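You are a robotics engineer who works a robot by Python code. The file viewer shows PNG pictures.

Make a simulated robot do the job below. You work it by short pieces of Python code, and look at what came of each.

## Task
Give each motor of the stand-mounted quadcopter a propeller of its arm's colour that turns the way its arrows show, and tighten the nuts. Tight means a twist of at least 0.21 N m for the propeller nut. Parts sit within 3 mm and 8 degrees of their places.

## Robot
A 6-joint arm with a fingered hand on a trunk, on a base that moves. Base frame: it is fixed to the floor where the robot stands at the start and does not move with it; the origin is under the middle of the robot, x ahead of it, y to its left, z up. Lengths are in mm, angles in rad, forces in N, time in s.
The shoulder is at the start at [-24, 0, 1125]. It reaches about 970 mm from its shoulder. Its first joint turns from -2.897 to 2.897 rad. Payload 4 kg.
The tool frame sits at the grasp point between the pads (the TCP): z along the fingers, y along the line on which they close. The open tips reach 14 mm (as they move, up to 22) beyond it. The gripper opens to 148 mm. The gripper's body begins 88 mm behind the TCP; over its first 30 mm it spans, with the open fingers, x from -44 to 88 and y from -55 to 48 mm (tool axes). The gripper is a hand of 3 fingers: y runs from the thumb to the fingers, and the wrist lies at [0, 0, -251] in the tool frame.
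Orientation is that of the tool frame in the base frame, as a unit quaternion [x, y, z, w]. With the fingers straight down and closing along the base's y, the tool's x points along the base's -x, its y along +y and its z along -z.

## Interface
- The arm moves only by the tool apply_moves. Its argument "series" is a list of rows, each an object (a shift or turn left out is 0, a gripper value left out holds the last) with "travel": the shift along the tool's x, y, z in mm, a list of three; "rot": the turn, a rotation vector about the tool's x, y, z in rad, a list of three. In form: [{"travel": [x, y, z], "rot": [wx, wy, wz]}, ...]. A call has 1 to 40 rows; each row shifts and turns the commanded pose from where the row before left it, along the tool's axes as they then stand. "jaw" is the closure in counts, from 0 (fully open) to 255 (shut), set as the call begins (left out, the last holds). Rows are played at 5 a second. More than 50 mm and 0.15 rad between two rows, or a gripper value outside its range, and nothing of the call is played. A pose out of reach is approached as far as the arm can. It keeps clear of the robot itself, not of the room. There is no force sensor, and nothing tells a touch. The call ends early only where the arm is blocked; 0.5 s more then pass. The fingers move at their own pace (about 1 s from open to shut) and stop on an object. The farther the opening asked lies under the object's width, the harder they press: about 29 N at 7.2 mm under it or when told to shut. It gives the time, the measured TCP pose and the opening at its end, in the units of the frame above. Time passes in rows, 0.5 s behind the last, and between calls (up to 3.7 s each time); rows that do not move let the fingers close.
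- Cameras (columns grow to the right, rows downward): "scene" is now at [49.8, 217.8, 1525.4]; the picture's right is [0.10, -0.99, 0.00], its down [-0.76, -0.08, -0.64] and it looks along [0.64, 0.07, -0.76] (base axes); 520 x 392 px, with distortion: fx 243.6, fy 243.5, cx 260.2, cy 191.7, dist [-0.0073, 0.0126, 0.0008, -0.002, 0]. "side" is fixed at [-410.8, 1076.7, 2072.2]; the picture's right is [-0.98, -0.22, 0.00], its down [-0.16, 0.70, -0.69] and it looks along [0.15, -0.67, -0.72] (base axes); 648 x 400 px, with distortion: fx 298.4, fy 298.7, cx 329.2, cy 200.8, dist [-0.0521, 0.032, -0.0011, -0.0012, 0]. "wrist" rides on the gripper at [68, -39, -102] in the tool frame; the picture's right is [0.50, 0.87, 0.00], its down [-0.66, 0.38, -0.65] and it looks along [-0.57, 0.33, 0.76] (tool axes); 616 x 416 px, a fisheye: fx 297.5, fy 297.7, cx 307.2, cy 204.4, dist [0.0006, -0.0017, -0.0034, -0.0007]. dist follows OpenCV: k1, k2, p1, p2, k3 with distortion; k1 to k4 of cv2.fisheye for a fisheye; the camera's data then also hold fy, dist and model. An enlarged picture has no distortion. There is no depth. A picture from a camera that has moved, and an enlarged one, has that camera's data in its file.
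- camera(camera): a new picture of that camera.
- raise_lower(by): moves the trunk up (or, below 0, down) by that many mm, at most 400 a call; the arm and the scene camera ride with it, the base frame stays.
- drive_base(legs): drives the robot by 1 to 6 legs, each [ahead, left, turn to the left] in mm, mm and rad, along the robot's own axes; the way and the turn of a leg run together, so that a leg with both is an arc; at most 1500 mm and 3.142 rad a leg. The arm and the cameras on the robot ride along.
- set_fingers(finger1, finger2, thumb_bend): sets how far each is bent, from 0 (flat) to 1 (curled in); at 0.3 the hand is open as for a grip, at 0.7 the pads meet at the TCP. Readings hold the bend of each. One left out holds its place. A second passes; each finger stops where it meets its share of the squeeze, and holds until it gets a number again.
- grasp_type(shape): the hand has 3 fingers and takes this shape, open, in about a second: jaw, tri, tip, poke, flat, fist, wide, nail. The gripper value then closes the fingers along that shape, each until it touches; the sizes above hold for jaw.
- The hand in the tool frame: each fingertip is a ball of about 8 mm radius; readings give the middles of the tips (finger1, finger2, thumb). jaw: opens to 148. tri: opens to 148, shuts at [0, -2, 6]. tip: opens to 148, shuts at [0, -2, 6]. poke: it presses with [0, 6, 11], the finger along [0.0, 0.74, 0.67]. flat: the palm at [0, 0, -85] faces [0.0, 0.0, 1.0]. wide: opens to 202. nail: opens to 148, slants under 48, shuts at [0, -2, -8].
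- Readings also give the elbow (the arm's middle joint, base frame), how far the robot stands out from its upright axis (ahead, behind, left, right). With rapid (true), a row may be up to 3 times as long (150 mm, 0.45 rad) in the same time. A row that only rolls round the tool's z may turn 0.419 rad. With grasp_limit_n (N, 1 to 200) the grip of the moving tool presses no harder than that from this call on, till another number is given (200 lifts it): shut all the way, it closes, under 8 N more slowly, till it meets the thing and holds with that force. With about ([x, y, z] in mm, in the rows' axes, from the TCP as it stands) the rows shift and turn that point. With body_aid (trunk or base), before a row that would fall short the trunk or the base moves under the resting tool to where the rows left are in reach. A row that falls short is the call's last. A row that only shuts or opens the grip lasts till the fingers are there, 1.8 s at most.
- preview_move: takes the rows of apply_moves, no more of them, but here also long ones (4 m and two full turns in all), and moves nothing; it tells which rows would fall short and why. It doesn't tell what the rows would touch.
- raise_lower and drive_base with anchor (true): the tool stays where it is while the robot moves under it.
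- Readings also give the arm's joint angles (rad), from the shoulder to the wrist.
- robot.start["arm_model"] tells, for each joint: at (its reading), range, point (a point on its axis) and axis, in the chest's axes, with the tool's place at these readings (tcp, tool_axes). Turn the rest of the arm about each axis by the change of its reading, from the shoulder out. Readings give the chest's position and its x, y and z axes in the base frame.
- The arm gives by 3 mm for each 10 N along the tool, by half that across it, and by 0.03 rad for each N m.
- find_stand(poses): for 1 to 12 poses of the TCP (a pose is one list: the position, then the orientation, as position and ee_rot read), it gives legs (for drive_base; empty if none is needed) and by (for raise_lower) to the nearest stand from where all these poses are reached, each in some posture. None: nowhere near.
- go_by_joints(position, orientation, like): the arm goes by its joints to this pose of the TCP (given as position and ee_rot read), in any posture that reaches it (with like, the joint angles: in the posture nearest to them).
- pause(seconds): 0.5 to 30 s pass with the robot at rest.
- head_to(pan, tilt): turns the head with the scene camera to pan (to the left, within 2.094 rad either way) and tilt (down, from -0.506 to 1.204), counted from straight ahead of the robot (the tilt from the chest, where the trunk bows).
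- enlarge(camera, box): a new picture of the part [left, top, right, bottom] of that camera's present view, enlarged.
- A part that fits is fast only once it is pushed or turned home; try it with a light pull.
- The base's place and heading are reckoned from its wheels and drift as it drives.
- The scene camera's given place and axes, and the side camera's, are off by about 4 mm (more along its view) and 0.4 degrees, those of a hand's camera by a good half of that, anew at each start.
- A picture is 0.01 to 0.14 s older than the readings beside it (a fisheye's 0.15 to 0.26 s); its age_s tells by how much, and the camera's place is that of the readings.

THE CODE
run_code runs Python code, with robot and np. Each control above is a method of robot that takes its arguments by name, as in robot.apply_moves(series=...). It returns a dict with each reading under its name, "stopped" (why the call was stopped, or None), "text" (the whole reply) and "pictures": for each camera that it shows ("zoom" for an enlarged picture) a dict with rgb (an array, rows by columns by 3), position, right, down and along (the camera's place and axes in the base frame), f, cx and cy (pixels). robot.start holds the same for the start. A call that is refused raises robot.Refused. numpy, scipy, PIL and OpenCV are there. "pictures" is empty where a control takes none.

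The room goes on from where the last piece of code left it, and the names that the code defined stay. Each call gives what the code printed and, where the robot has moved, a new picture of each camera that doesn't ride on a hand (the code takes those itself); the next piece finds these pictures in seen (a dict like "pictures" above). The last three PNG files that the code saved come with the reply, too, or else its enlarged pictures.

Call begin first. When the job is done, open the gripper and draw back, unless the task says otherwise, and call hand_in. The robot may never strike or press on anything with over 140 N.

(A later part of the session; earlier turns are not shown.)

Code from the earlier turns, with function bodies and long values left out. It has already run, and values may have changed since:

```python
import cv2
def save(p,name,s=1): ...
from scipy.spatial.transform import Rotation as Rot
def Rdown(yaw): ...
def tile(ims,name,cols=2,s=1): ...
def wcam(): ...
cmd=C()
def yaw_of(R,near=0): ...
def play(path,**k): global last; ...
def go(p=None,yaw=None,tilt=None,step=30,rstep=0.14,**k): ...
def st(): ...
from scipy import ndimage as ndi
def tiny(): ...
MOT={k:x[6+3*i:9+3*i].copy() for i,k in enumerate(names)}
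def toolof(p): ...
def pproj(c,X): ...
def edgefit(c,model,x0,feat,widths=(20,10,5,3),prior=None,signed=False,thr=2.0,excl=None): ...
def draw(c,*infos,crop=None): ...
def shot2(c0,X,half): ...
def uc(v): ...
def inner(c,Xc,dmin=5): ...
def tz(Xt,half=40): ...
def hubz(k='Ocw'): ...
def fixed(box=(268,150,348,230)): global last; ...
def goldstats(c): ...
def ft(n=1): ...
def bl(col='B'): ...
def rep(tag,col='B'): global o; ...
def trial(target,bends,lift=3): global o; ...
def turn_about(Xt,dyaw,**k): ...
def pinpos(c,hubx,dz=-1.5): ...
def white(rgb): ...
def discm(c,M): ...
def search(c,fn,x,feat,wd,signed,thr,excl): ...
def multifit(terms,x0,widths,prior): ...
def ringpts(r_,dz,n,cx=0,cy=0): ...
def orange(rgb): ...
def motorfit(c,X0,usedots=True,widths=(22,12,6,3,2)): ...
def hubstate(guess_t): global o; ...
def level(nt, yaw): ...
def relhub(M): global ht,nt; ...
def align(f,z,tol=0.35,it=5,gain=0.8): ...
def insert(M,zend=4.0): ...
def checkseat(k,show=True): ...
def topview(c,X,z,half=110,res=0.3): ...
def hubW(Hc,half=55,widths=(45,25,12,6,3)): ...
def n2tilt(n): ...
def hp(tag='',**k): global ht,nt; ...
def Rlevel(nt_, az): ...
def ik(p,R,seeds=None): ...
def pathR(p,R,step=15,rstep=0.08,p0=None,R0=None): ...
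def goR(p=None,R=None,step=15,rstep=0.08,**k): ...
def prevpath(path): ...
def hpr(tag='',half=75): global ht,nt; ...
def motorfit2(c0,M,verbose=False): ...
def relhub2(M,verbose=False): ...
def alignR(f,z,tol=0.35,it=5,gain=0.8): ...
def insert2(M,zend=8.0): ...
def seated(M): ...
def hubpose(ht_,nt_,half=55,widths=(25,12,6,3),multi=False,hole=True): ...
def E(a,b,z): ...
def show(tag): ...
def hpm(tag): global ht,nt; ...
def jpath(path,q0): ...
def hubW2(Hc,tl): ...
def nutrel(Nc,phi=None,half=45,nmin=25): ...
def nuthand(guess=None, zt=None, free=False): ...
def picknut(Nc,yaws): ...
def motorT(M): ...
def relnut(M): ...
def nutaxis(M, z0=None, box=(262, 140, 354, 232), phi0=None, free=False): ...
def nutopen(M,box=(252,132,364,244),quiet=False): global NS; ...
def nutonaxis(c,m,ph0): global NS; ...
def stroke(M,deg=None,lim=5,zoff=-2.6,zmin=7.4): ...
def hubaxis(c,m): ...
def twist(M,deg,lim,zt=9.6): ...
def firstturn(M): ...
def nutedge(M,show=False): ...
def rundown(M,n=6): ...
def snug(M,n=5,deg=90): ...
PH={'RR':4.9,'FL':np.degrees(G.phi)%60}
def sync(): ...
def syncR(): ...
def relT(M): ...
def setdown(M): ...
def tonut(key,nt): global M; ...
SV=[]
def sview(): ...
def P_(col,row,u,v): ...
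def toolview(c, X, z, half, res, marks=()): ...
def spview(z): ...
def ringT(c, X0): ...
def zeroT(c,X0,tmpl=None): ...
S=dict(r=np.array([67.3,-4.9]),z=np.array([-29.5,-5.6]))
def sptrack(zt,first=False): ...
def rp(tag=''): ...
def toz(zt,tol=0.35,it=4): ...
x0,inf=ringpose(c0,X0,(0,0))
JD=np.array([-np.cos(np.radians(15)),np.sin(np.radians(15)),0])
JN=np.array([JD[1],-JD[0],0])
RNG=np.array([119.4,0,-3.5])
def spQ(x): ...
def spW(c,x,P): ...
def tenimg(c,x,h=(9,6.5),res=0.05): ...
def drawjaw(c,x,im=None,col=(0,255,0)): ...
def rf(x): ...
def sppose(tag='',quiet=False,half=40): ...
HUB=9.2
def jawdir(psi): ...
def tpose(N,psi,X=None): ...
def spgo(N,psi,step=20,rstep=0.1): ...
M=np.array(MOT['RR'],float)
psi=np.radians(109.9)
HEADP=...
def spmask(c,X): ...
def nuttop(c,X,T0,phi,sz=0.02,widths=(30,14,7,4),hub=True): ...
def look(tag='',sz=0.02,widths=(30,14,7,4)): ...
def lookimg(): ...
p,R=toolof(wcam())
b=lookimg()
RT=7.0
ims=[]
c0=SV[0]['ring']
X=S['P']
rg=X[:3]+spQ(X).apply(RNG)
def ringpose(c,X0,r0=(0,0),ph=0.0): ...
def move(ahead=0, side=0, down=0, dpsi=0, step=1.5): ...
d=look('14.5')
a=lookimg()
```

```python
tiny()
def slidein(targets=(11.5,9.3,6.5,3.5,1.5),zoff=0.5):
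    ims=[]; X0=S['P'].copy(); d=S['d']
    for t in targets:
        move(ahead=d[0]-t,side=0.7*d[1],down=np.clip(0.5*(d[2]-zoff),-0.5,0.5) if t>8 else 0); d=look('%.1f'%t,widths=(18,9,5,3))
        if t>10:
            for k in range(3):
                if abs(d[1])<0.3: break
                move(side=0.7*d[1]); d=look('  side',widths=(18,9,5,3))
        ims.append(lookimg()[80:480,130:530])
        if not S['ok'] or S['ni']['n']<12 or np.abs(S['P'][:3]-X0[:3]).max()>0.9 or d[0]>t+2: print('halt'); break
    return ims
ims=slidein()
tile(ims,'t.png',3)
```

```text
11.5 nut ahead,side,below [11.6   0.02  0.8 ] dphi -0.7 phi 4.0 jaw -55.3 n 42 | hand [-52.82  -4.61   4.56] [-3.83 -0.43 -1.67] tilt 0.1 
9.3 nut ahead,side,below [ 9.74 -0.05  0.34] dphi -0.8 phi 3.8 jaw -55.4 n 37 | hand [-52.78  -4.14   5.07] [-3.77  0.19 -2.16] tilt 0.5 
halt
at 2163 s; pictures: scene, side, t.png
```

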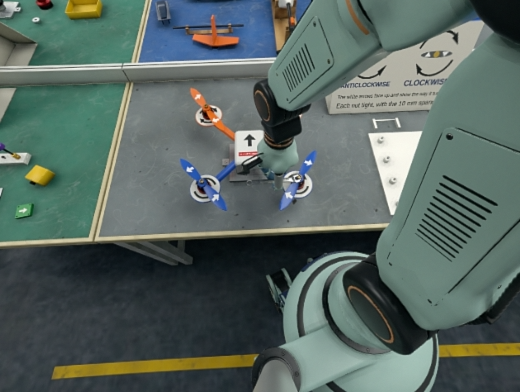

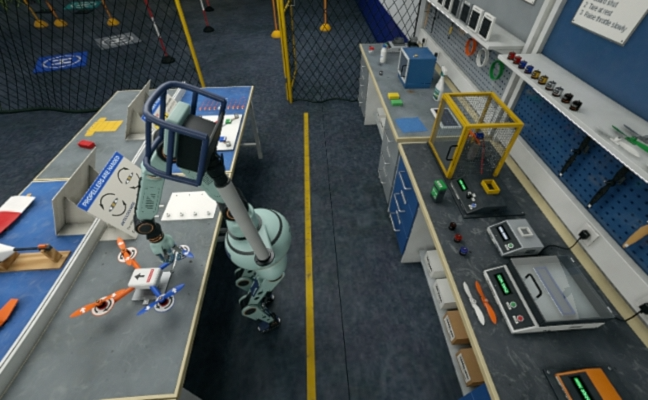

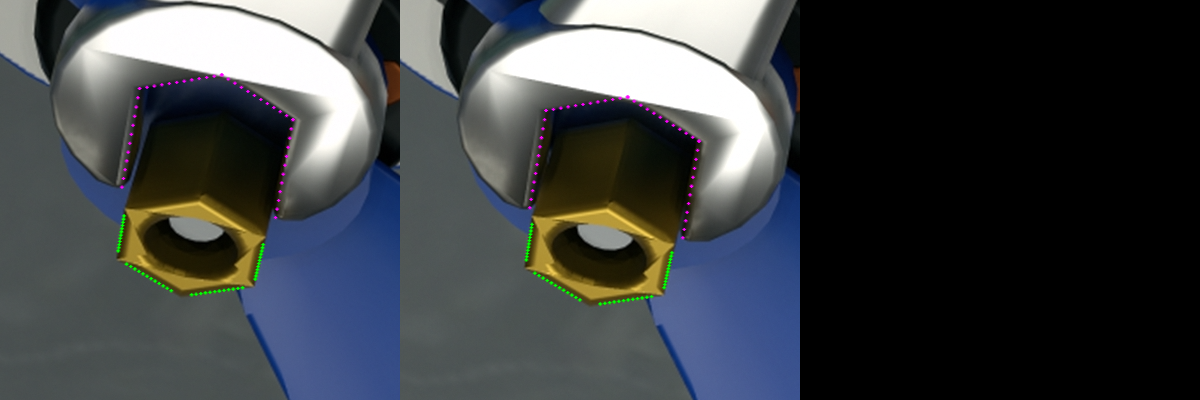

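```python
tiny()
S['X0']=np.r_[-52.84,-5.11,4.62,np.radians([-3.75,-0.32,-1.2])]
def resetnom(): 
    S['X0']=S['P'].copy()
def move(ahead=0,side=0,down=0,dpsi=0,step=1.5,rstep=0.03):
    X0=S['X0']; psi=S['psi']+dpsi; Rs=Rdown(S['psi']-np.pi); N=cmd.p+cmd.R.apply(X0[:3])+Rs.apply(ahead*JD+side*JN+[0,0,down])
    p,R=tpose(N,psi,X0); goR(p,R,step=step,rstep=rstep); S['N']=N; S['psi']=psi
def defl(): 
    e=S['P'][:3]-S['X0'][:3]; return np.array([e@JD,e@JN,e[2]])
def slidein(targets=(11.8,9.5,7,4.5,2.5),zoff=0.5):
    ims=[]; d=S['d']
    for t in targets:
        e=defl(); move(ahead=d[0]-t,side=0.7*(d[1]+e[1]),down=np.clip(0.5*(d[2]-zoff),-0.5,0.5) if t>10 else 0); d=look('%.1f'%t,widths=(18,9,5,3))
        if t>10:
            for k in range(3):
                if abs(d[1]+defl()[1])<0.35: break
                move(side=0.7*(d[1]+defl()[1])); d=look('  side',widths=(18,9,5,3))
        ims.append(lookimg()[80:480,130:530]); e=defl()
        if not S['ok'] or S['ni']['n']<12 or abs(e[0])>0.6 or np.abs(e[1:]).max()>1.6 or d[0]>t+2: print('halt',e); break
    return ims
ims=slidein((7.5,5,3))
tile(ims,'t.png',3)
```

```text
7.5 nut ahead,side,below [6.27 0.01 0.77] dphi 0.3 phi 4.8 jaw -55.6 n 25 | hand [-52.8   -4.38   4.52] [-3.67 -0.49 -1.89] tilt 0.3 
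5.0 nut ahead,side,below [ 5.98 -0.04  1.24] dphi 1.2 phi 5.1 jaw -56.1 n 22 | hand [-52.85  -4.89   4.61] [-3.63 -0.37 -1.37] tilt 0.3 
3.0 nut ahead,side,below [ 3.1  -0.09  0.96] dphi 1.0 phi 4.5 jaw -56.5 n 20 | hand [-52.89  -5.27   4.75] [-3.71 -0.26 -0.99] tilt 0.2
at 2166 s; pictures: scene, side, t.png
```

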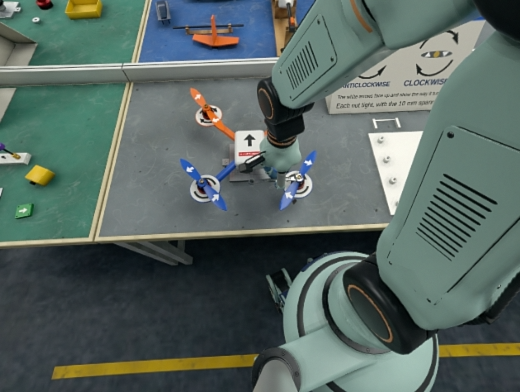

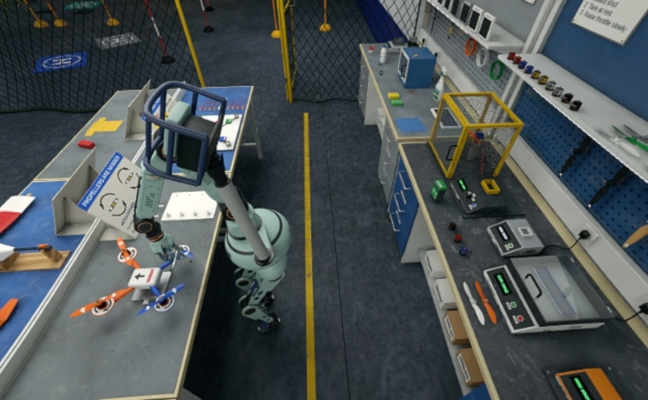

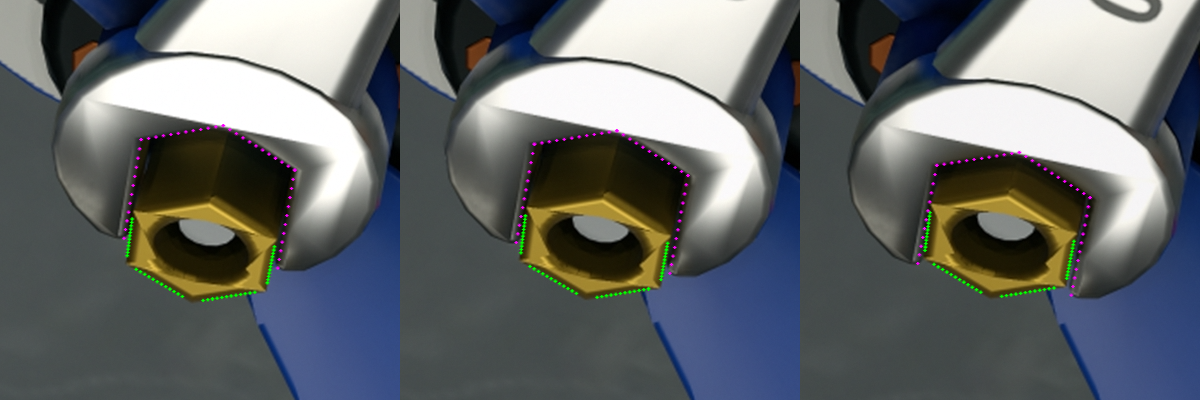

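```python
tiny()
def bottom(n=4):
    ims=[]
    for i in range(n):
        d=S['d']; e=defl(); move(ahead=1.1,side=0.5*(d[1]+e[1])); d=look('in%d'%i,widths=(14,7,4,3)); ims.append(lookimg()[80:480,130:530]); e=defl(); print('     defl',e)
        if e[0]<-0.2 or d[0]<0.2: break
    return ims
ims=bottom()
tile(ims,'t.png',3)
```

```text
in0 nut ahead,side,below [ 2.98 -0.05  1.03] dphi 1.0 phi 4.7 jaw -56.3 n 22 | hand [-52.52  -5.13   4.56] [-3.73 -0.4  -1.17] tilt 0.2 
     defl [-0.32  0.06 -0.06]
at 2167 s; pictures: scene, side, t.png
```

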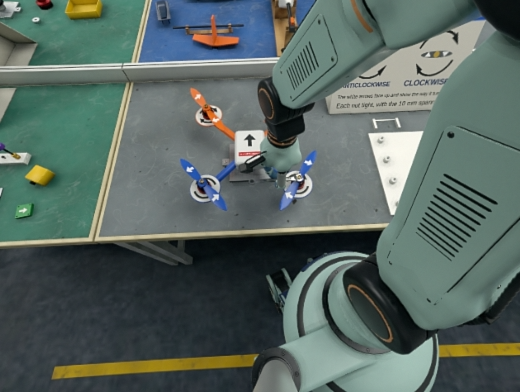

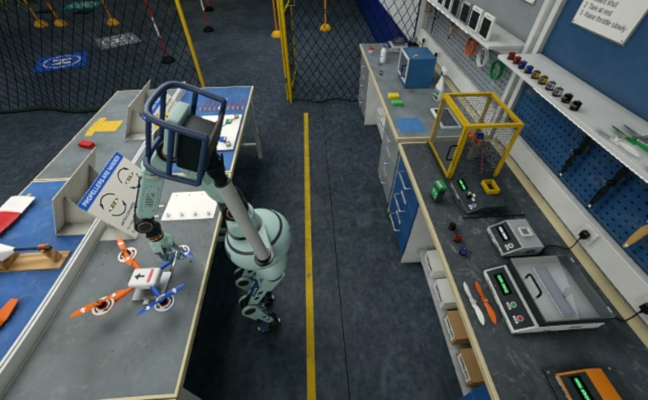

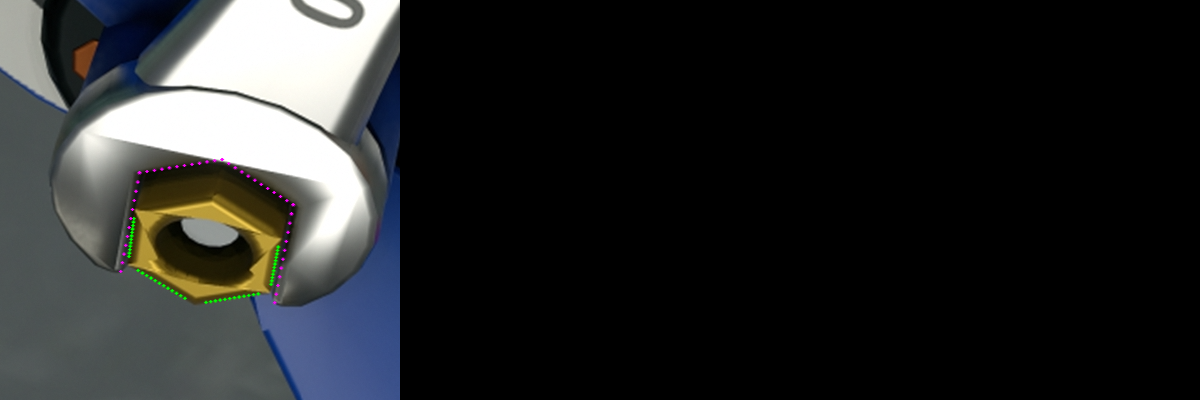

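```python
tiny()
S['T']=S['T']+[0,0,1.8]
move(ahead=-0.5); look('set',widths=(14,7,4,3))
def startturn():
    # pivot: the nut's axis in the commanded frame
    Rs=Rdown(S['psi']-np.pi); d=S['d']; S['piv']=cmd.p+cmd.R.apply(S['P'][:3])+Rs.apply(min(d[0],1.0)*JD+d[1]*JN); S['turn']=0; S['log']=[]; S['phi0']=S['phi']
    S['e0']=S['cr']['tool'][0]-cmd.p
def gripy(X): return X[1]-X[0]*np.tan(X[5])
def turn(deg,n=1,show=True):
    a=-np.radians(deg); k=int(np.ceil(abs(deg)/1.0)); path=[]
    for i in range(1,k+1):
        Q=Rot.from_rotvec([0,0,a*i/k]); path.append((S['piv']+Q.apply(cmd.p-S['piv']),Q*cmd.R))
    play(path); S['psi']+=a; S['turn']+=deg; ja0=S['ja']
    # expected nut angle: follows the jaws within the play
    lag=(np.degrees(S['phi']-(ja0+a))+30)%60-30; S['phi']-=np.radians(lag-np.clip(lag,-4,4))
    import io,contextlib
    with contextlib.redirect_stdout(io.StringIO()): d=look('',widths=(12,6,4,3))
    p,R=S['cr']['tool']; X=S['P']; e=R.inv().apply(p-cmd.p-S['e0']); ey_=np.degrees((R*cmd.R.inv()).as_rotvec()[2]); f=ft()
    row=dict(t=S['turn'],nut=np.degrees(S['phi0']-S['phi']),dphi=S['dphi'],gy=gripy(X)-gripy(S['X0']),lag=-e[1],X=X.copy(),d=d.copy()); S['log'].append(row)
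    print('turn %.1f nut %.1f dphi %.1f n%d | d %s | grip dy %.2f jaw %s rpy %s | lag %.1f yawerr %.2f | th %.1f pair %.1f %s'%(row['t'],row['nut'],row['dphi'],S['ni']['n'],np.round(d,1),row['gy'],np.round(defl(),2),np.round(np.degrees(X[3:]),1),row['lag'],ey_,f[2,1],f[:2,1].mean(),'' if S['ok'] else 'LOST'))
    return row
startturn(); ims=[]
for i in range(6):
    r=turn(2); ims.append(lookimg()[80:480,130:530])
    if r['gy']<-0.45 or not S['ok'] or abs(r['X'][3]+0.065)>0.08: break
tile(ims,'t.png',3)
```

```text
set nut ahead,side,below [ 3.4  -1.24 -0.8 ] dphi 10.8 phi 14.5 jaw -56.3 n 3 | hand [-52.54  -5.07   4.6 ] [-3.8  -0.36 -1.19] tilt 0.2 
turn 2.0 nut 0.0 dphi 2.1 n3 | d [ 3.3  0.7 -1. ] | grip dy 0.03 jaw [ 0.02  0.08 -0.35] rpy [-4.  -0.7 -1.2] | lag 1.5 yawerr 0.07 | th -16.7 pair 4.2 
turn 4.0 nut 0.7 dphi 3.4 n0 | d [ 3.2 -0.5 -1.3] | grip dy -0.13 jaw [ 0.08  0.31 -0.63] rpy [-4.2 -1.  -1.7] | lag 0.5 yawerr 0.18 | th -16.7 pair 4.5 
turn 6.0 nut 2.1 dphi 3.5 n1 | d [ 2.4 -0.8 -1.3] | grip dy -0.14 jaw [ 0.22  0.89 -0.52] rpy [-4.4 -0.9 -2.4] | lag 0.5 yawerr 0.06 | th -16.7 pair 4.5 
turn 8.0 nut 3.6 dphi 4.0 n0 | d [ 3.8 -1.8 -0.8] | grip dy -0.21 jaw [0.21 0.61 0.25] rpy [-4.2 -0.1 -2.1] | lag -0.1 yawerr 0.36 | th -16.7 pair 4.5 
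turn 10.0 nut 5.6 dphi 3.5 n11 | d [ 1.5 -1.1 -0.7] | grip dy -0.29 jaw [ 0.02  0.62 -0.13] rpy [-4.4 -0.5 -2.2] | lag 0.0 yawerr 0.31 | th -16.7 pair 4.5 
turn 12.0 nut 7.3 dphi 4.0 n23 | d [ 0.8  0.1 -0.7] | grip dy -0.38 jaw [-0.28  0.88 -0.38] rpy [-4.5 -0.8 -2.5] | lag 0.6 yawerr 0.20 | th -16.7 pair 4.5
at 2175 s; pictures: scene, side, t.png
```

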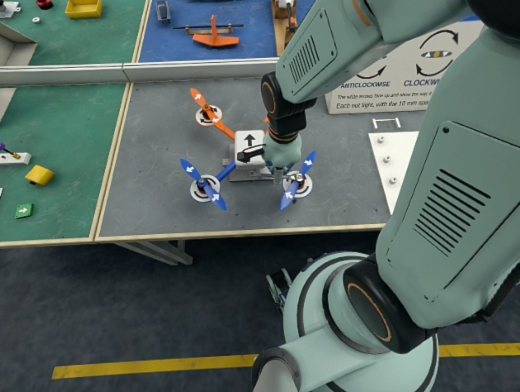

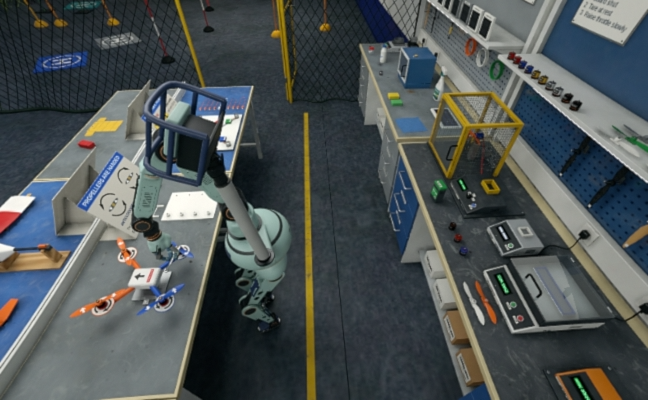

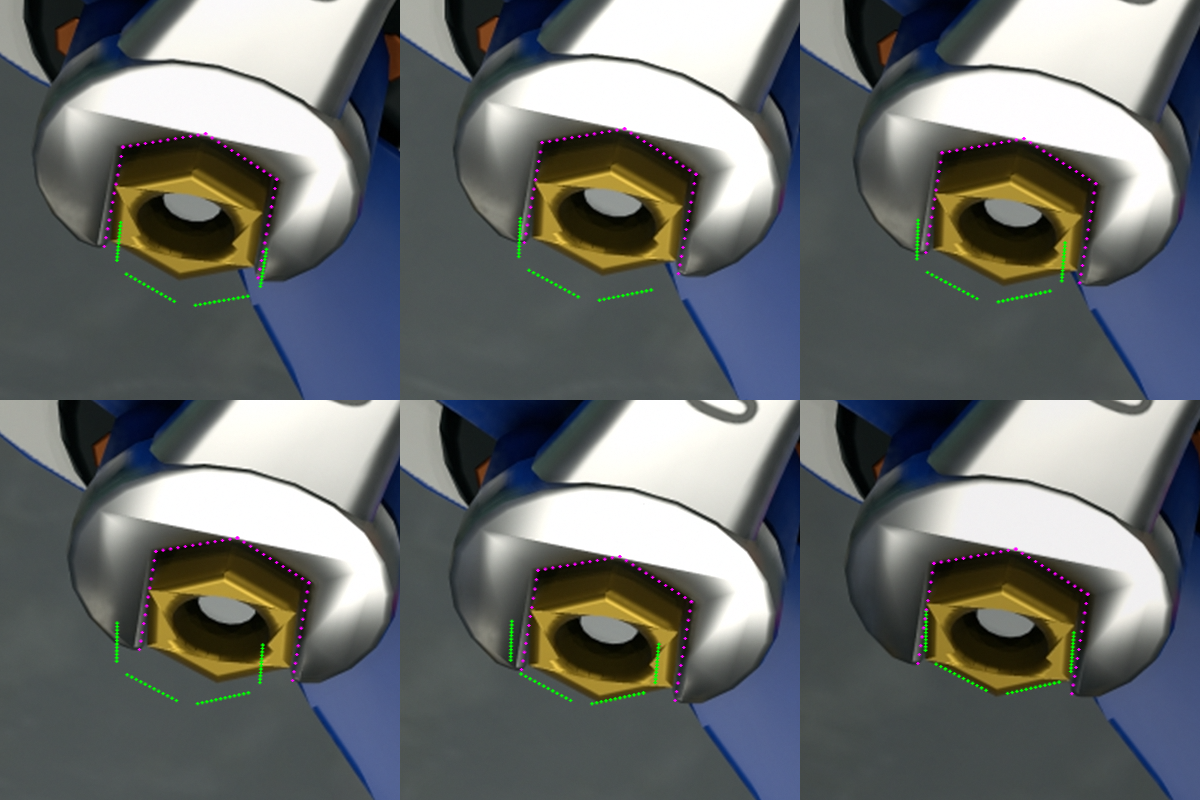

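```python
tiny()
import io,contextlib
def knuckles(c0):
    # dark axle caps on the thumb's and finger1's last joints, in the tool frame (fixed depth)
    p,R=c0['tool']; out=[]
    for key,g,z in (('th',np.array([-3.0,-26.0]),4.5),('f1',np.array([18.7,11.7]),4.5)):
        c=shot2(c0,p+R.apply(np.r_[g,z]),26); im=toolview(c,g,z,(7,7),0.04).astype(float); v=ndi.gaussian_filter(im[...,1],1); ref=np.percentile(v,80); m=v<0.5*(ref+v[165:185,165:185].mean())
        m[:25]=m[:,:32]=False; lab,n=ndi.label(ndi.binary_opening(m,iterations=2)); k=lab[175,175]; mm=ndi.binary_fill_holes(lab==k); yy,xx=ndi.center_of_mass(mm)
        out.append([g[0]-7+xx*0.04,g[1]-7+yy*0.04,mm.sum()*0.0016])
    return np.array(out)
def lookin(quiet=True):
    X=sppose(quiet=True); p,R=S['cr']['tool']; Rs=R*spQ(X); Nw=p+R.apply(X[:3]); T=Nw+Rs.apply(0.8*JD+[0,0,-4.8]); c=shot2(S['cr'],T-[0,0,2],30)
    jd=Rs.apply(JD); ja=np.arctan2(jd[1],jd[0]); ph=ja+np.radians(np.clip(S['dphi'],-4,4))
    x,inf=nuttop(c,X,T,ph,0.02,(22,10,5,3)); S['cn'],S['ni']=c,inf; d=Rs.inv().apply(x[:3]-[0,0,4]-Nw)
    S['d']=np.array([d@JD,d@JN,d[2]]); S['dphi']=(np.degrees(x[3]-ja)+30)%60-30; S['ja']=ja; S['phi']=x[3]; return S['d']
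def report():
    d=lookin(); p,R=S['cr']['tool']; X=S['P']; e=R.inv().apply(p-cmd.p-S['e0']); K=knuckles(S['cr'])
    row=dict(t=S['turn'],nut=np.degrees(S['phi'])%60,dphi=S['dphi'],gy=gripy(X)-gripy(S['X0']),lag=-e[1],X=X.copy(),d=d.copy(),K=K); S['log'].append(row)
    print('turn %.1f phi %.1f dphi %.1f n%d | d %s | grip dy %.2f jaw %s rpy %s | lag %.1f | th %s f1 %s %s'%(row['t'],row['nut'],row['dphi'],S['ni']['n'],np.round(d[:2],1),row['gy'],np.round(defl(),2),np.round(np.degrees(X[3:]),1),row['lag'],np.round(K[0,:2],2),np.round(K[1,:2],2),'' if S['ok'] else 'LOST'))
    return row
def turn(deg,follow=0.5):
    a=-np.radians(deg); k=int(np.ceil(abs(deg)/1.0)); path=[]; sh=Rdown(S['psi']-np.pi).apply(JN)*follow*defl()[1]
    for i in range(1,k+1):
        Q=Rot.from_rotvec([0,0,a*i/k]); path.append((S['piv']+Q.apply(cmd.p-S['piv'])+0*sh,Q*cmd.R))
    play(path); S['psi']+=a; S['turn']+=deg; return report()
r=report(); print(r['K']); ims=[]
for i in range(6):
    r=turn(2); ims.append(lookimg()[80:480,130:530])
    if r['gy']<-0.7 or not S['ok'] or abs(r['X'][3]+0.065)>0.06: break
tile(ims,'t.png',3)
```

```text
turn 12.0 phi 57.0 dphi 3.6 n25 | d [0.6 0. ] | grip dy -0.34 jaw [-0.26  0.94 -0.37] rpy [-4.4 -0.8 -2.5] | lag 0.6 | th [ -3.37 -25.88] f1 [18.67 11.33] 
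[[ -3.37 -25.88  37.59]
 [ 18.67  11.33  32.7 ]]
turn 14.0 phi 56.0 dphi 3.7 n24 | d [0.7 0. ] | grip dy -0.34 jaw [ 0.08  1.65 -0.63] rpy [-4.7 -1.  -3.3] | lag 1.9 | th [ -3.37 -25.88] f1 [18.67 11.28] 
turn 16.0 phi 54.5 dphi 4.0 n22 | d [0.6 0.1] | grip dy -0.45 jaw [ 0.04  1.97 -0.54] rpy [-4.6 -0.9 -3.8] | lag 1.0 | th [ -3.36 -25.94] f1 [18.73 11.19] 
turn 18.0 phi 53.1 dphi 3.9 n26 | d [0.6 0.1] | grip dy -0.55 jaw [ 0.18  2.24 -0.12] rpy [-4.5 -0.5 -4.2] | lag 1.6 | th [ -3.35 -26.06] f1 [18.75 11.09] 
turn 20.0 phi 51.8 dphi 4.0 n22 | d [0.6 0.1] | grip dy -0.65 jaw [ 0.18  2.77 -0.21] rpy [-4.4 -0.6 -4.9] | lag 2.3 | th [ -3.33 -26.16] f1 [18.82 10.95] 
turn 22.0 phi 50.0 dphi 4.0 n21 | d [0.6 0.2] | grip dy -0.84 jaw [ 0.18  2.49 -0.12] rpy [-4.6 -0.6 -4.8] | lag 3.3 | th [ -3.31 -26.31] f1 [18.78 10.82]
at 2182 s; pictures: scene, side, t.png
```

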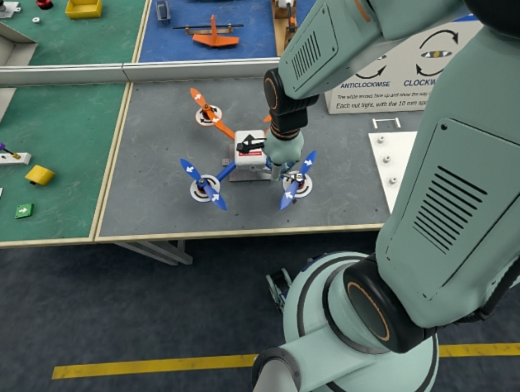

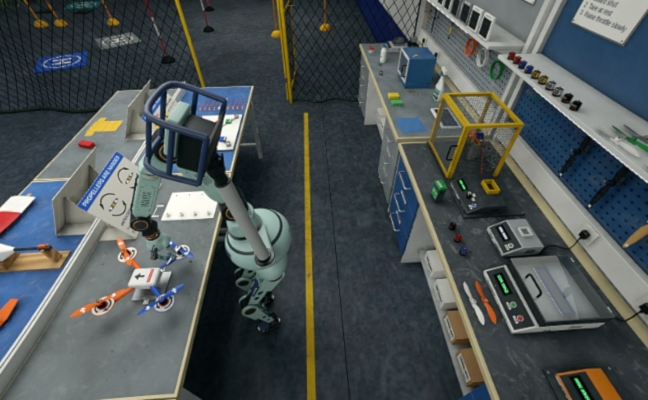

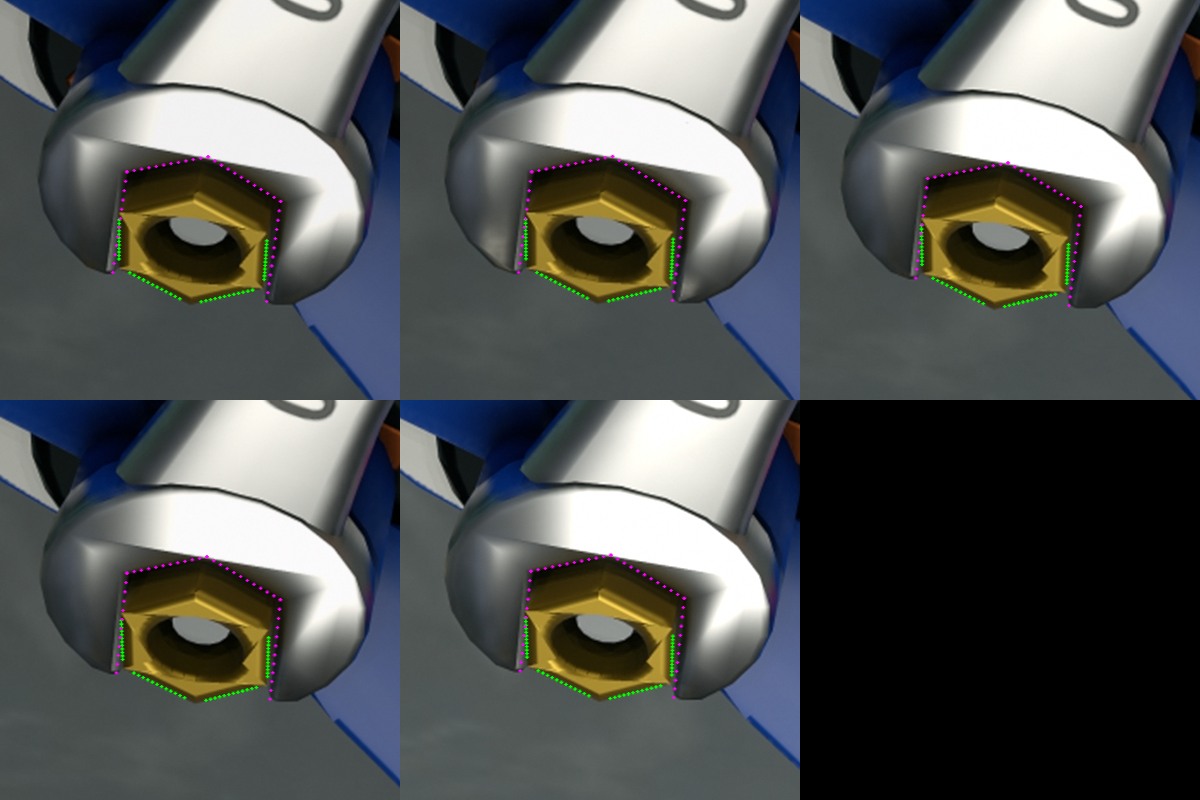

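```python
tiny()
for i in range(8):
    r=turn(-1)
    if r['dphi']<1.5 or not S['ok']: break
save(lookimg(),'t.png')
```

```text
turn 21.0 phi 50.0 dphi 3.9 n24 | d [0.7 0.1] | grip dy -0.72 jaw [ 0.13  2.21 -0.35] rpy [-4.2 -0.7 -4.4] | lag 2.7 | th [ -3.32 -26.24] f1 [18.76 10.91] 
turn 20.0 phi 50.2 dphi 3.8 n23 | d [0.6 0.1] | grip dy -0.57 jaw [ 0.03  1.7  -0.44] rpy [-4.3 -0.8 -3.6] | lag 1.6 | th [ -3.34 -26.13] f1 [18.72 11.08] 
turn 19.0 phi 50.2 dphi 3.6 n22 | d [0.7 0.1] | grip dy -0.50 jaw [-0.07  1.09 -0.49] rpy [-4.3 -0.9 -2.9] | lag 1.7 | th [ -3.35 -26.09] f1 [18.68 11.18] 
turn 18.0 phi 50.4 dphi 3.0 n21 | d [0.4 0.7] | grip dy -0.39 jaw [ 0.07  0.96 -0.19] rpy [-4.3 -0.6 -2.7] | lag 0.8 | th [ -3.36 -26.02] f1 [18.62 11.29] 
turn 17.0 phi 50.2 dphi 2.2 n23 | d [0.7 0.1] | grip dy -0.37 jaw [-0.07  0.64 -0.44] rpy [-4.4 -0.9 -2.3] | lag -0.1 | th [ -3.35 -26.01] f1 [18.63 11.31] 
turn 16.0 phi 50.3 dphi 1.8 n21 | d [0.7 0.1] | grip dy -0.38 jaw [-0.15  0.28 -0.13] rpy [-4.6 -0.6 -1.9] | lag 0.1 | th [ -3.36 -26.  ] f1 [18.6  11.35] 
turn 15.0 phi 50.6 dphi 0.9 n20 | d [0.7 0. ] | grip dy -0.39 jaw [-0.22  0.35 -0.28] rpy [-4.6 -0.7 -1.9] | lag 0.0 | th [ -3.35 -26.  ] f1 [18.62 11.34]
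at 2189 s; pictures: scene, side, t.png
```

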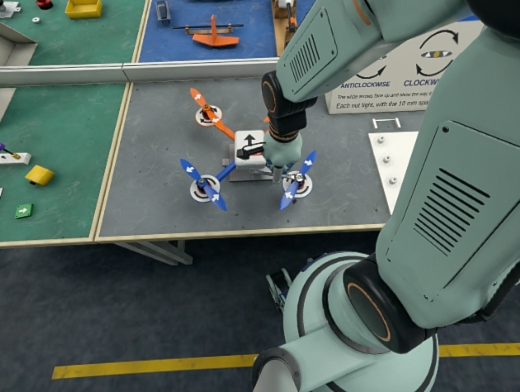

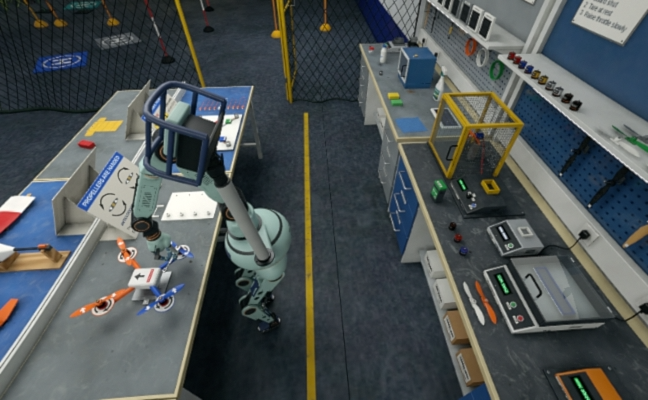

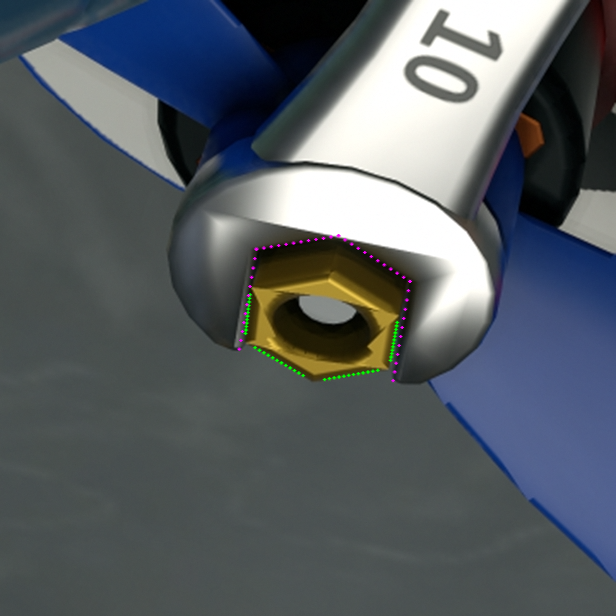

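```python
tiny()
TQ={'RR':list(S['log'])}; PH2={'RR':50.2}
def drawoff():
    if abs(S['dphi'])>0.5: turn(-S['dphi'])
    resetnom(); 
    for a in (2,3,3,4,5):
        move(ahead=-a,side=0.6*defl()[1]); sppose(quiet=True); e=defl(); print('   off',a,e,np.degrees(S['P'][3:]))
        assert S['ok'] and abs(e[0])<0.8 and np.abs(e[1:]).max()<2
    resetnom(); go(cmd.p+[0,0,25],step=8); sppose('clear'); resetnom()
drawoff()
c=shot2(S['cr'],M+[0,0,14],40); tile([c['rgb'],S['cr']['w']['rgb']],'t.png')
```

```text
turn 14.1 phi 50.5 dphi -0.2 n25 | d [ 0.6 -0.1] | grip dy -0.35 jaw [-0.22  0.46 -0.43] rpy [-4.6 -0.8 -2. ] | lag 0.3 | th [ -3.35 -26.  ] f1 [18.63 11.34] 
   off 2 [ 0.13 -0.14 -0.09] [-4.53 -0.93 -1.93]
   off 3 [ 0.14 -0.02 -0.04] [-4.51 -0.91 -2.05]
   off 3 [ 0.1  -0.31 -0.1 ] [-4.49 -1.   -1.74]
   off 4 [ 0.15 -0.06 -0.08] [-4.5  -0.91 -2.  ]
   off 5 [ 0.14 -0.04 -0.03] [-4.58 -0.9  -2.01]
clear jaw [-52.66  -4.74   4.1 ] roll,pitch,yaw [-4.49 -1.05 -1.97] n 114 q 0.99 OK
at 2198 s; pictures: scene, side, t.png
```

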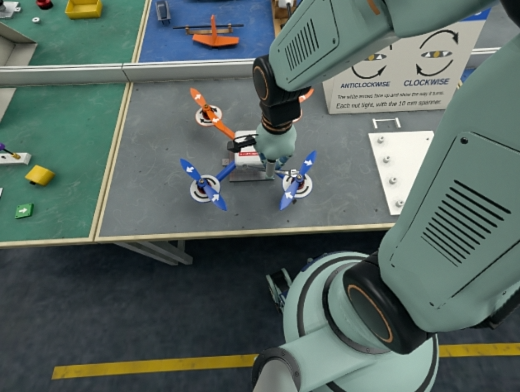

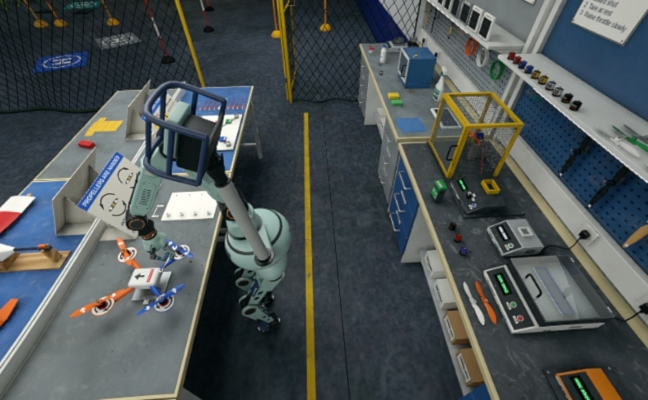

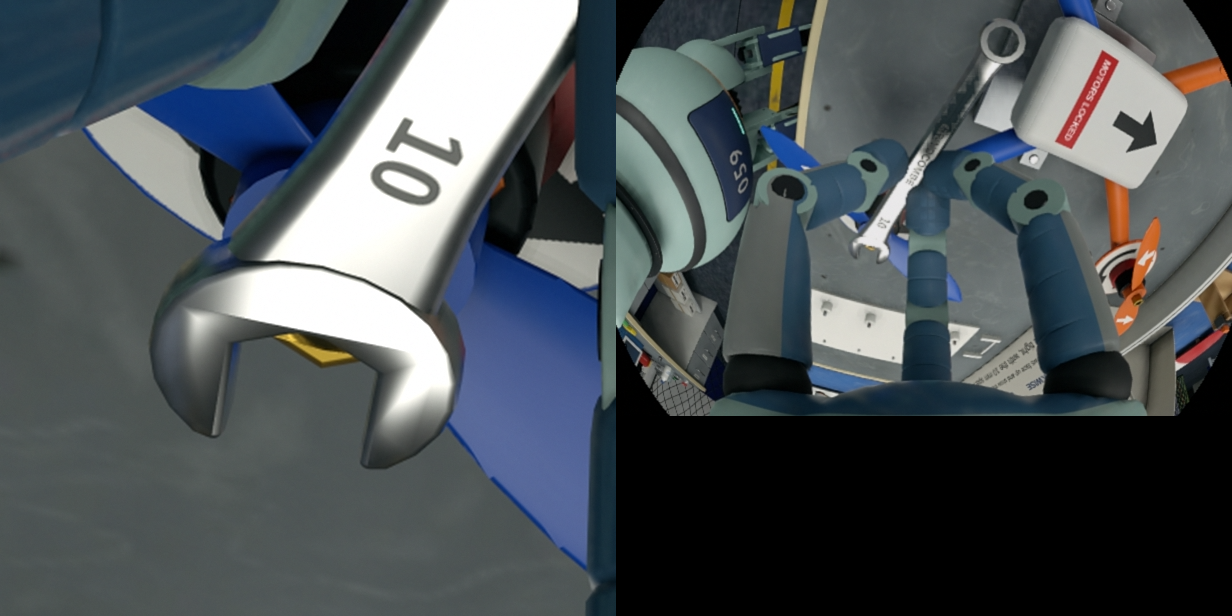

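```python
tiny()
def approach(key,psid):
    global M
    M=np.array(MOT[key],float); psi=np.radians(psid); resetnom()
    go(np.r_[cmd.p[:2],995],step=15)
    spgo(M+[0,0,60]-18*jawdir(psi),psi,step=25); robot.pause(seconds=0.5); sppose('over'); resetnom()
    p,R=S['cr']['tool']; print('sync',p-cmd.p); cmd.p=np.array(p); cmd.R=R; cmd.yaw=yaw_of(R,cmd.yaw)
    S['T']=M+[0,0,HUB+8+1.3]; S['phi']=np.radians(PH[key]); S['dphi']=0
    spgo(M+[0,0,22]-18*jawdir(psi),psi,step=8); st(); d=look('22',widths=(45,25,12,6,4)); a=lookimg(); assert S['ni']['n']>=20 and S['ok']
    S['T'][:2]=S['x4'][:2]; resetnom()
    move(ahead=d[0]-17,side=d[1],down=d[2]-2,dpsi=np.radians(S['dphi']),step=3); d=look('17'); look('  free z',sz=5); d=look('17')
    move(ahead=d[0]-14.5,side=0.8*d[1],down=d[2]-0.3,dpsi=np.radians(S['dphi'])); d=look('14.5'); resetnom()
    return [a,lookimg()]
ims=approach('RL',PH['RL']+105)
tile(ims+[S['cr']['w']['rgb']],'t.png',3)
```

```text
over jaw [-52.67  -4.79   3.99] roll,pitch,yaw [-4.87 -1.16 -1.84] n 140 q 0.98 OK
sync [-1.1   1.61 -0.03]
p [329.8 737.1 956.4] yaw -0.696 err [ 0.83 -2.45 -0.71] mrad [-3.5 -4.8 -3.7] open 9.4 q6 0.464 chest z 1128.1
22 nut ahead,side,below [15.33  1.65  7.99] dphi 1.0 phi 37.8 jaw -23.2 n 37 | hand [-52.68  -4.8    3.98] [-4.79 -1.22 -1.82] tilt 0.4 
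17 nut ahead,side,below [18.8   0.19  4.27] dphi 0.5 phi 38.3 jaw -22.2 n 38 | hand [-52.67  -4.8    3.97] [-4.79 -1.21 -1.83] tilt 0.4 
  free z nut ahead,side,below [18.36  0.25  3.97] dphi 0.8 phi 38.6 jaw -22.2 n 40 | hand [-52.67  -4.8    3.97] [-4.78 -1.23 -1.82] tilt 0.4 
17 nut ahead,side,below [18.76  0.22  4.27] dphi 0.6 phi 38.4 jaw -22.2 n 37 | hand [-52.67  -4.8    3.97] [-4.8  -1.22 -1.82] tilt 0.4 
14.5 nut ahead,side,below [12.48 -0.19 -1.4 ] dphi -0.6 phi 38.1 jaw -21.3 n 38 | hand [-52.68  -4.79   4.01] [-4.81 -1.16 -1.83] tilt 0.4
at 2208 s; pictures: scene, side, t.png
```

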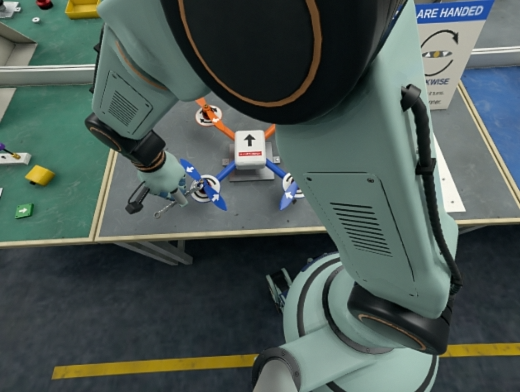

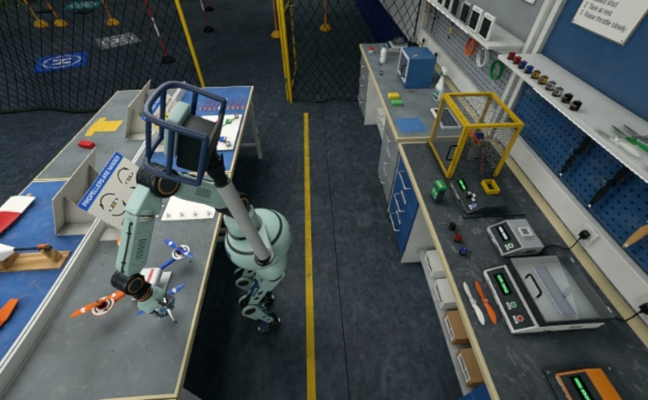

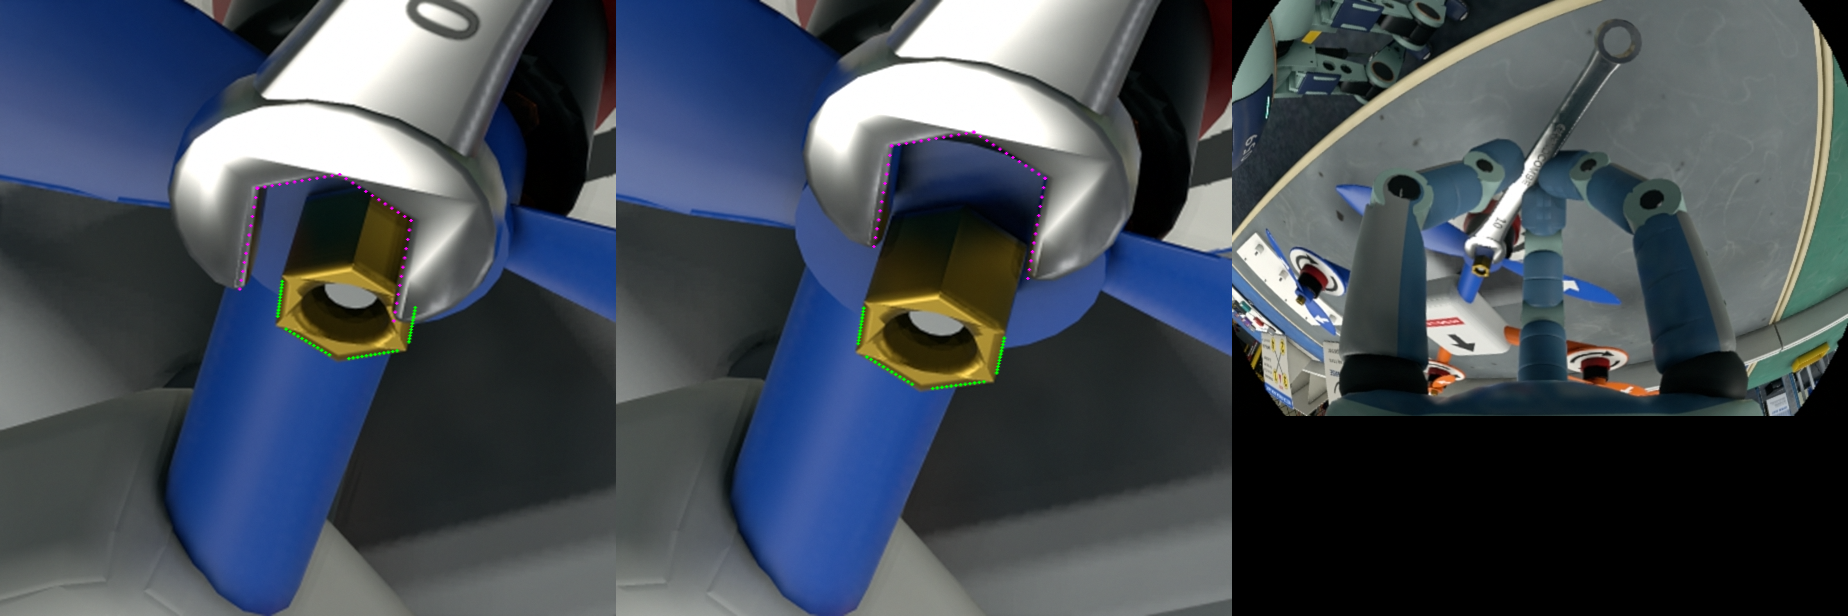

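```python
tiny()
_look0=look
def look(tag='',sz=5,widths=(30,14,7,4)):
    # nut-size depth where the nut is in full view
    d=_look0(tag,sz=sz,widths=widths)
    if S['ni']['n']>=18: S['T']=S['x4'][:3].copy()
    return d
for i in range(3): d=look('free')
print(S['T']-M)
save(lookimg(),'t.png')
```

```text
free nut ahead,side,below [12.99 -0.27 -0.99] dphi -0.6 phi 38.1 jaw -21.3 n 38 | hand [-52.68  -4.8    4.  ] [-4.83 -1.17 -1.83] tilt 0.4 
free nut ahead,side,below [12.92 -0.23 -1.03] dphi -0.8 phi 37.9 jaw -21.3 n 36 | hand [-52.67  -4.81   3.97] [-4.85 -1.21 -1.82] tilt 0.5 
free nut ahead,side,below [12.84 -0.24 -1.14] dphi -0.7 phi 38.1 jaw -21.3 n 41 | hand [-52.68  -4.8    4.  ] [-4.79 -1.16 -1.83] tilt 0.4 
[-0.05  1.03 18.25]
at 2209 s; pictures: scene, side, t.png
```

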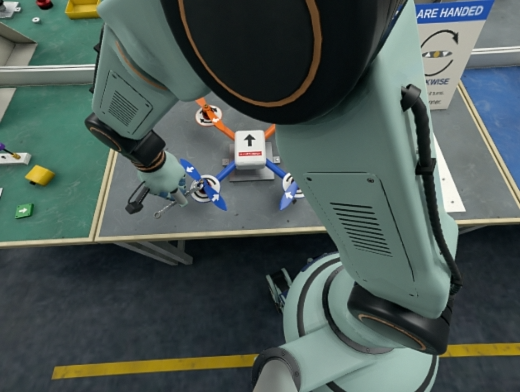

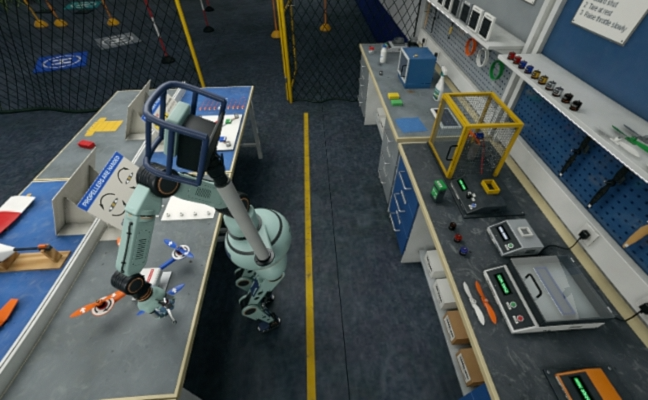

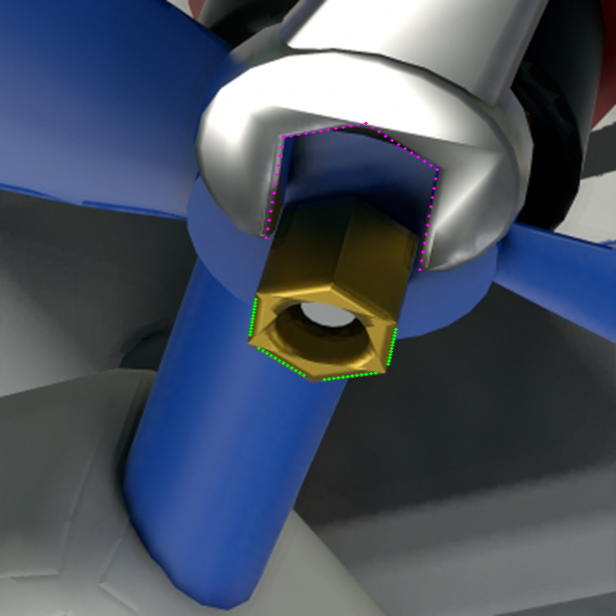

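```python
tiny()
def look2(tag,pred,sz=0.02,widths=(24,12,6,3)):
    X=sppose(quiet=True); p,R=S['cr']['tool']; Rs=R*spQ(X); Nw=p+R.apply(X[:3]); T=Nw+Rs.apply(pred[0]*JD+pred[1]*JN+[0,0,pred[2]])+[0,0,4]; c=shot2(S['cr'],T-[0,0,2],30)
    jd=Rs.apply(JD); ja=np.arctan2(jd[1],jd[0])
    x,inf=nuttop(c,X,T,ja+np.radians(np.clip(S['dphi'],-4,4)),sz,widths); S['cn'],S['ni']=c,inf; d=Rs.inv().apply(x[:3]-[0,0,4]-Nw)
    S['d']=np.array([d@JD,d@JN,d[2]]); S['dphi']=(np.degrees(x[3]-ja)+30)%60-30; S['ja']=ja; S['phi']=x[3]
    print(tag,'nut',S['d'],'dphi %.1f phi %.1f n %d'%(S['dphi'],np.degrees(x[3])%60,inf['n']),'| defl',defl(),np.degrees(X[3:]),'' if S['ok'] else 'LOST'); return S['d']
def slidein(zoff=0.3):
    ims=[]; d=S['d'].copy()
    for k in range(3):   # height and side, clear of the nut
        if abs(d[2]-zoff)<0.5 and abs(d[1])<0.35 and abs(S['dphi'])<1.5: break
        move(ahead=d[0]-13.2,side=0.8*d[1],down=0.8*(d[2]-zoff),dpsi=np.radians(S['dphi'])*0.7); d=look2('pre',[13.2,0.2*d[1],zoff+0.2*(d[2]-zoff)],sz=5).copy()
    resetnom(); z=d[2]
    for t in (11,9,6.5,4,2.2):
        e=defl(); move(ahead=d[0]-t,side=0.7*(d[1]+e[1])); d=look2('%.1f'%t,[t,0,z]).copy(); ims.append(lookimg()[80:480,130:530]); e=defl()
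        if not S['ok'] or S['ni']['n']<10 or abs(e[0])>0.6 or np.abs(e[1:]).max()>1.8 or d[0]>t+2: print('halt',e); return ims,False
        if e[0]<-0.22 and t<3: return ims,True
    for i in range(4):
        e=defl(); move(ahead=1.0,side=0.5*(d[1]+e[1])); d=look2('in',[d[0]-0.7,0,z]).copy(); e=defl()
        if e[0]<-0.2 or d[0]<-0.8: break
    ims.append(lookimg()[80:480,130:530]); return ims,True
ims,ok=slidein(); print(ok)
tile(ims,'t.png',3)
```

```text
pre nut [13.73 -0.54 -0.1 ] dphi -0.1 phi 38.3 n 37 | defl [-0.01 -0.01 -0.04] [-4.79 -1.23 -1.82] 
pre nut [13.14  0.21  0.81] dphi 0.2 phi 38.5 n 40 | defl [-0.02 -0.01 -0.05] [-4.78 -1.22 -1.82] 
pre nut [13.19  0.24  0.77] dphi 0.3 phi 38.6 n 39 | defl [-0.01 -0.01 -0.02] [-4.82 -1.18 -1.82] 
11.0 nut [11.63 -0.14  0.78] dphi 0.0 phi 38.1 n 35 | defl [-0.02 -0.17  0.05] [-4.8  -1.11 -1.65] 
9.0 nut [9.7  0.09 0.78] dphi -0.3 phi 37.9 n 30 | defl [-0.   -0.09  0.04] [-4.73 -1.13 -1.72] 
6.5 nut [ 6.53 -0.04  0.77] dphi 0.4 phi 38.2 n 29 | defl [-0.07 -0.38  0.24] [-4.73 -0.97 -1.42] 
4.0 nut [ 4.52 -0.03  0.77] dphi -1.4 phi 37.4 n 14 | defl [0.1  0.48 0.16] [-4.76 -1.02 -2.33] 
2.2 nut [ 2.76 -0.08  0.76] dphi -1.0 phi 38.0 n 14 | defl [-0.04  0.79  0.86] [-4.77 -0.28 -2.59] 
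in nut [ 2.6  -0.    0.77] dphi -0.0 phi 38.0 n 21 | defl [-0.79  0.09  0.65] [-4.95 -0.58 -1.71] 
True
at 2219 s; pictures: scene, side, t.png
```

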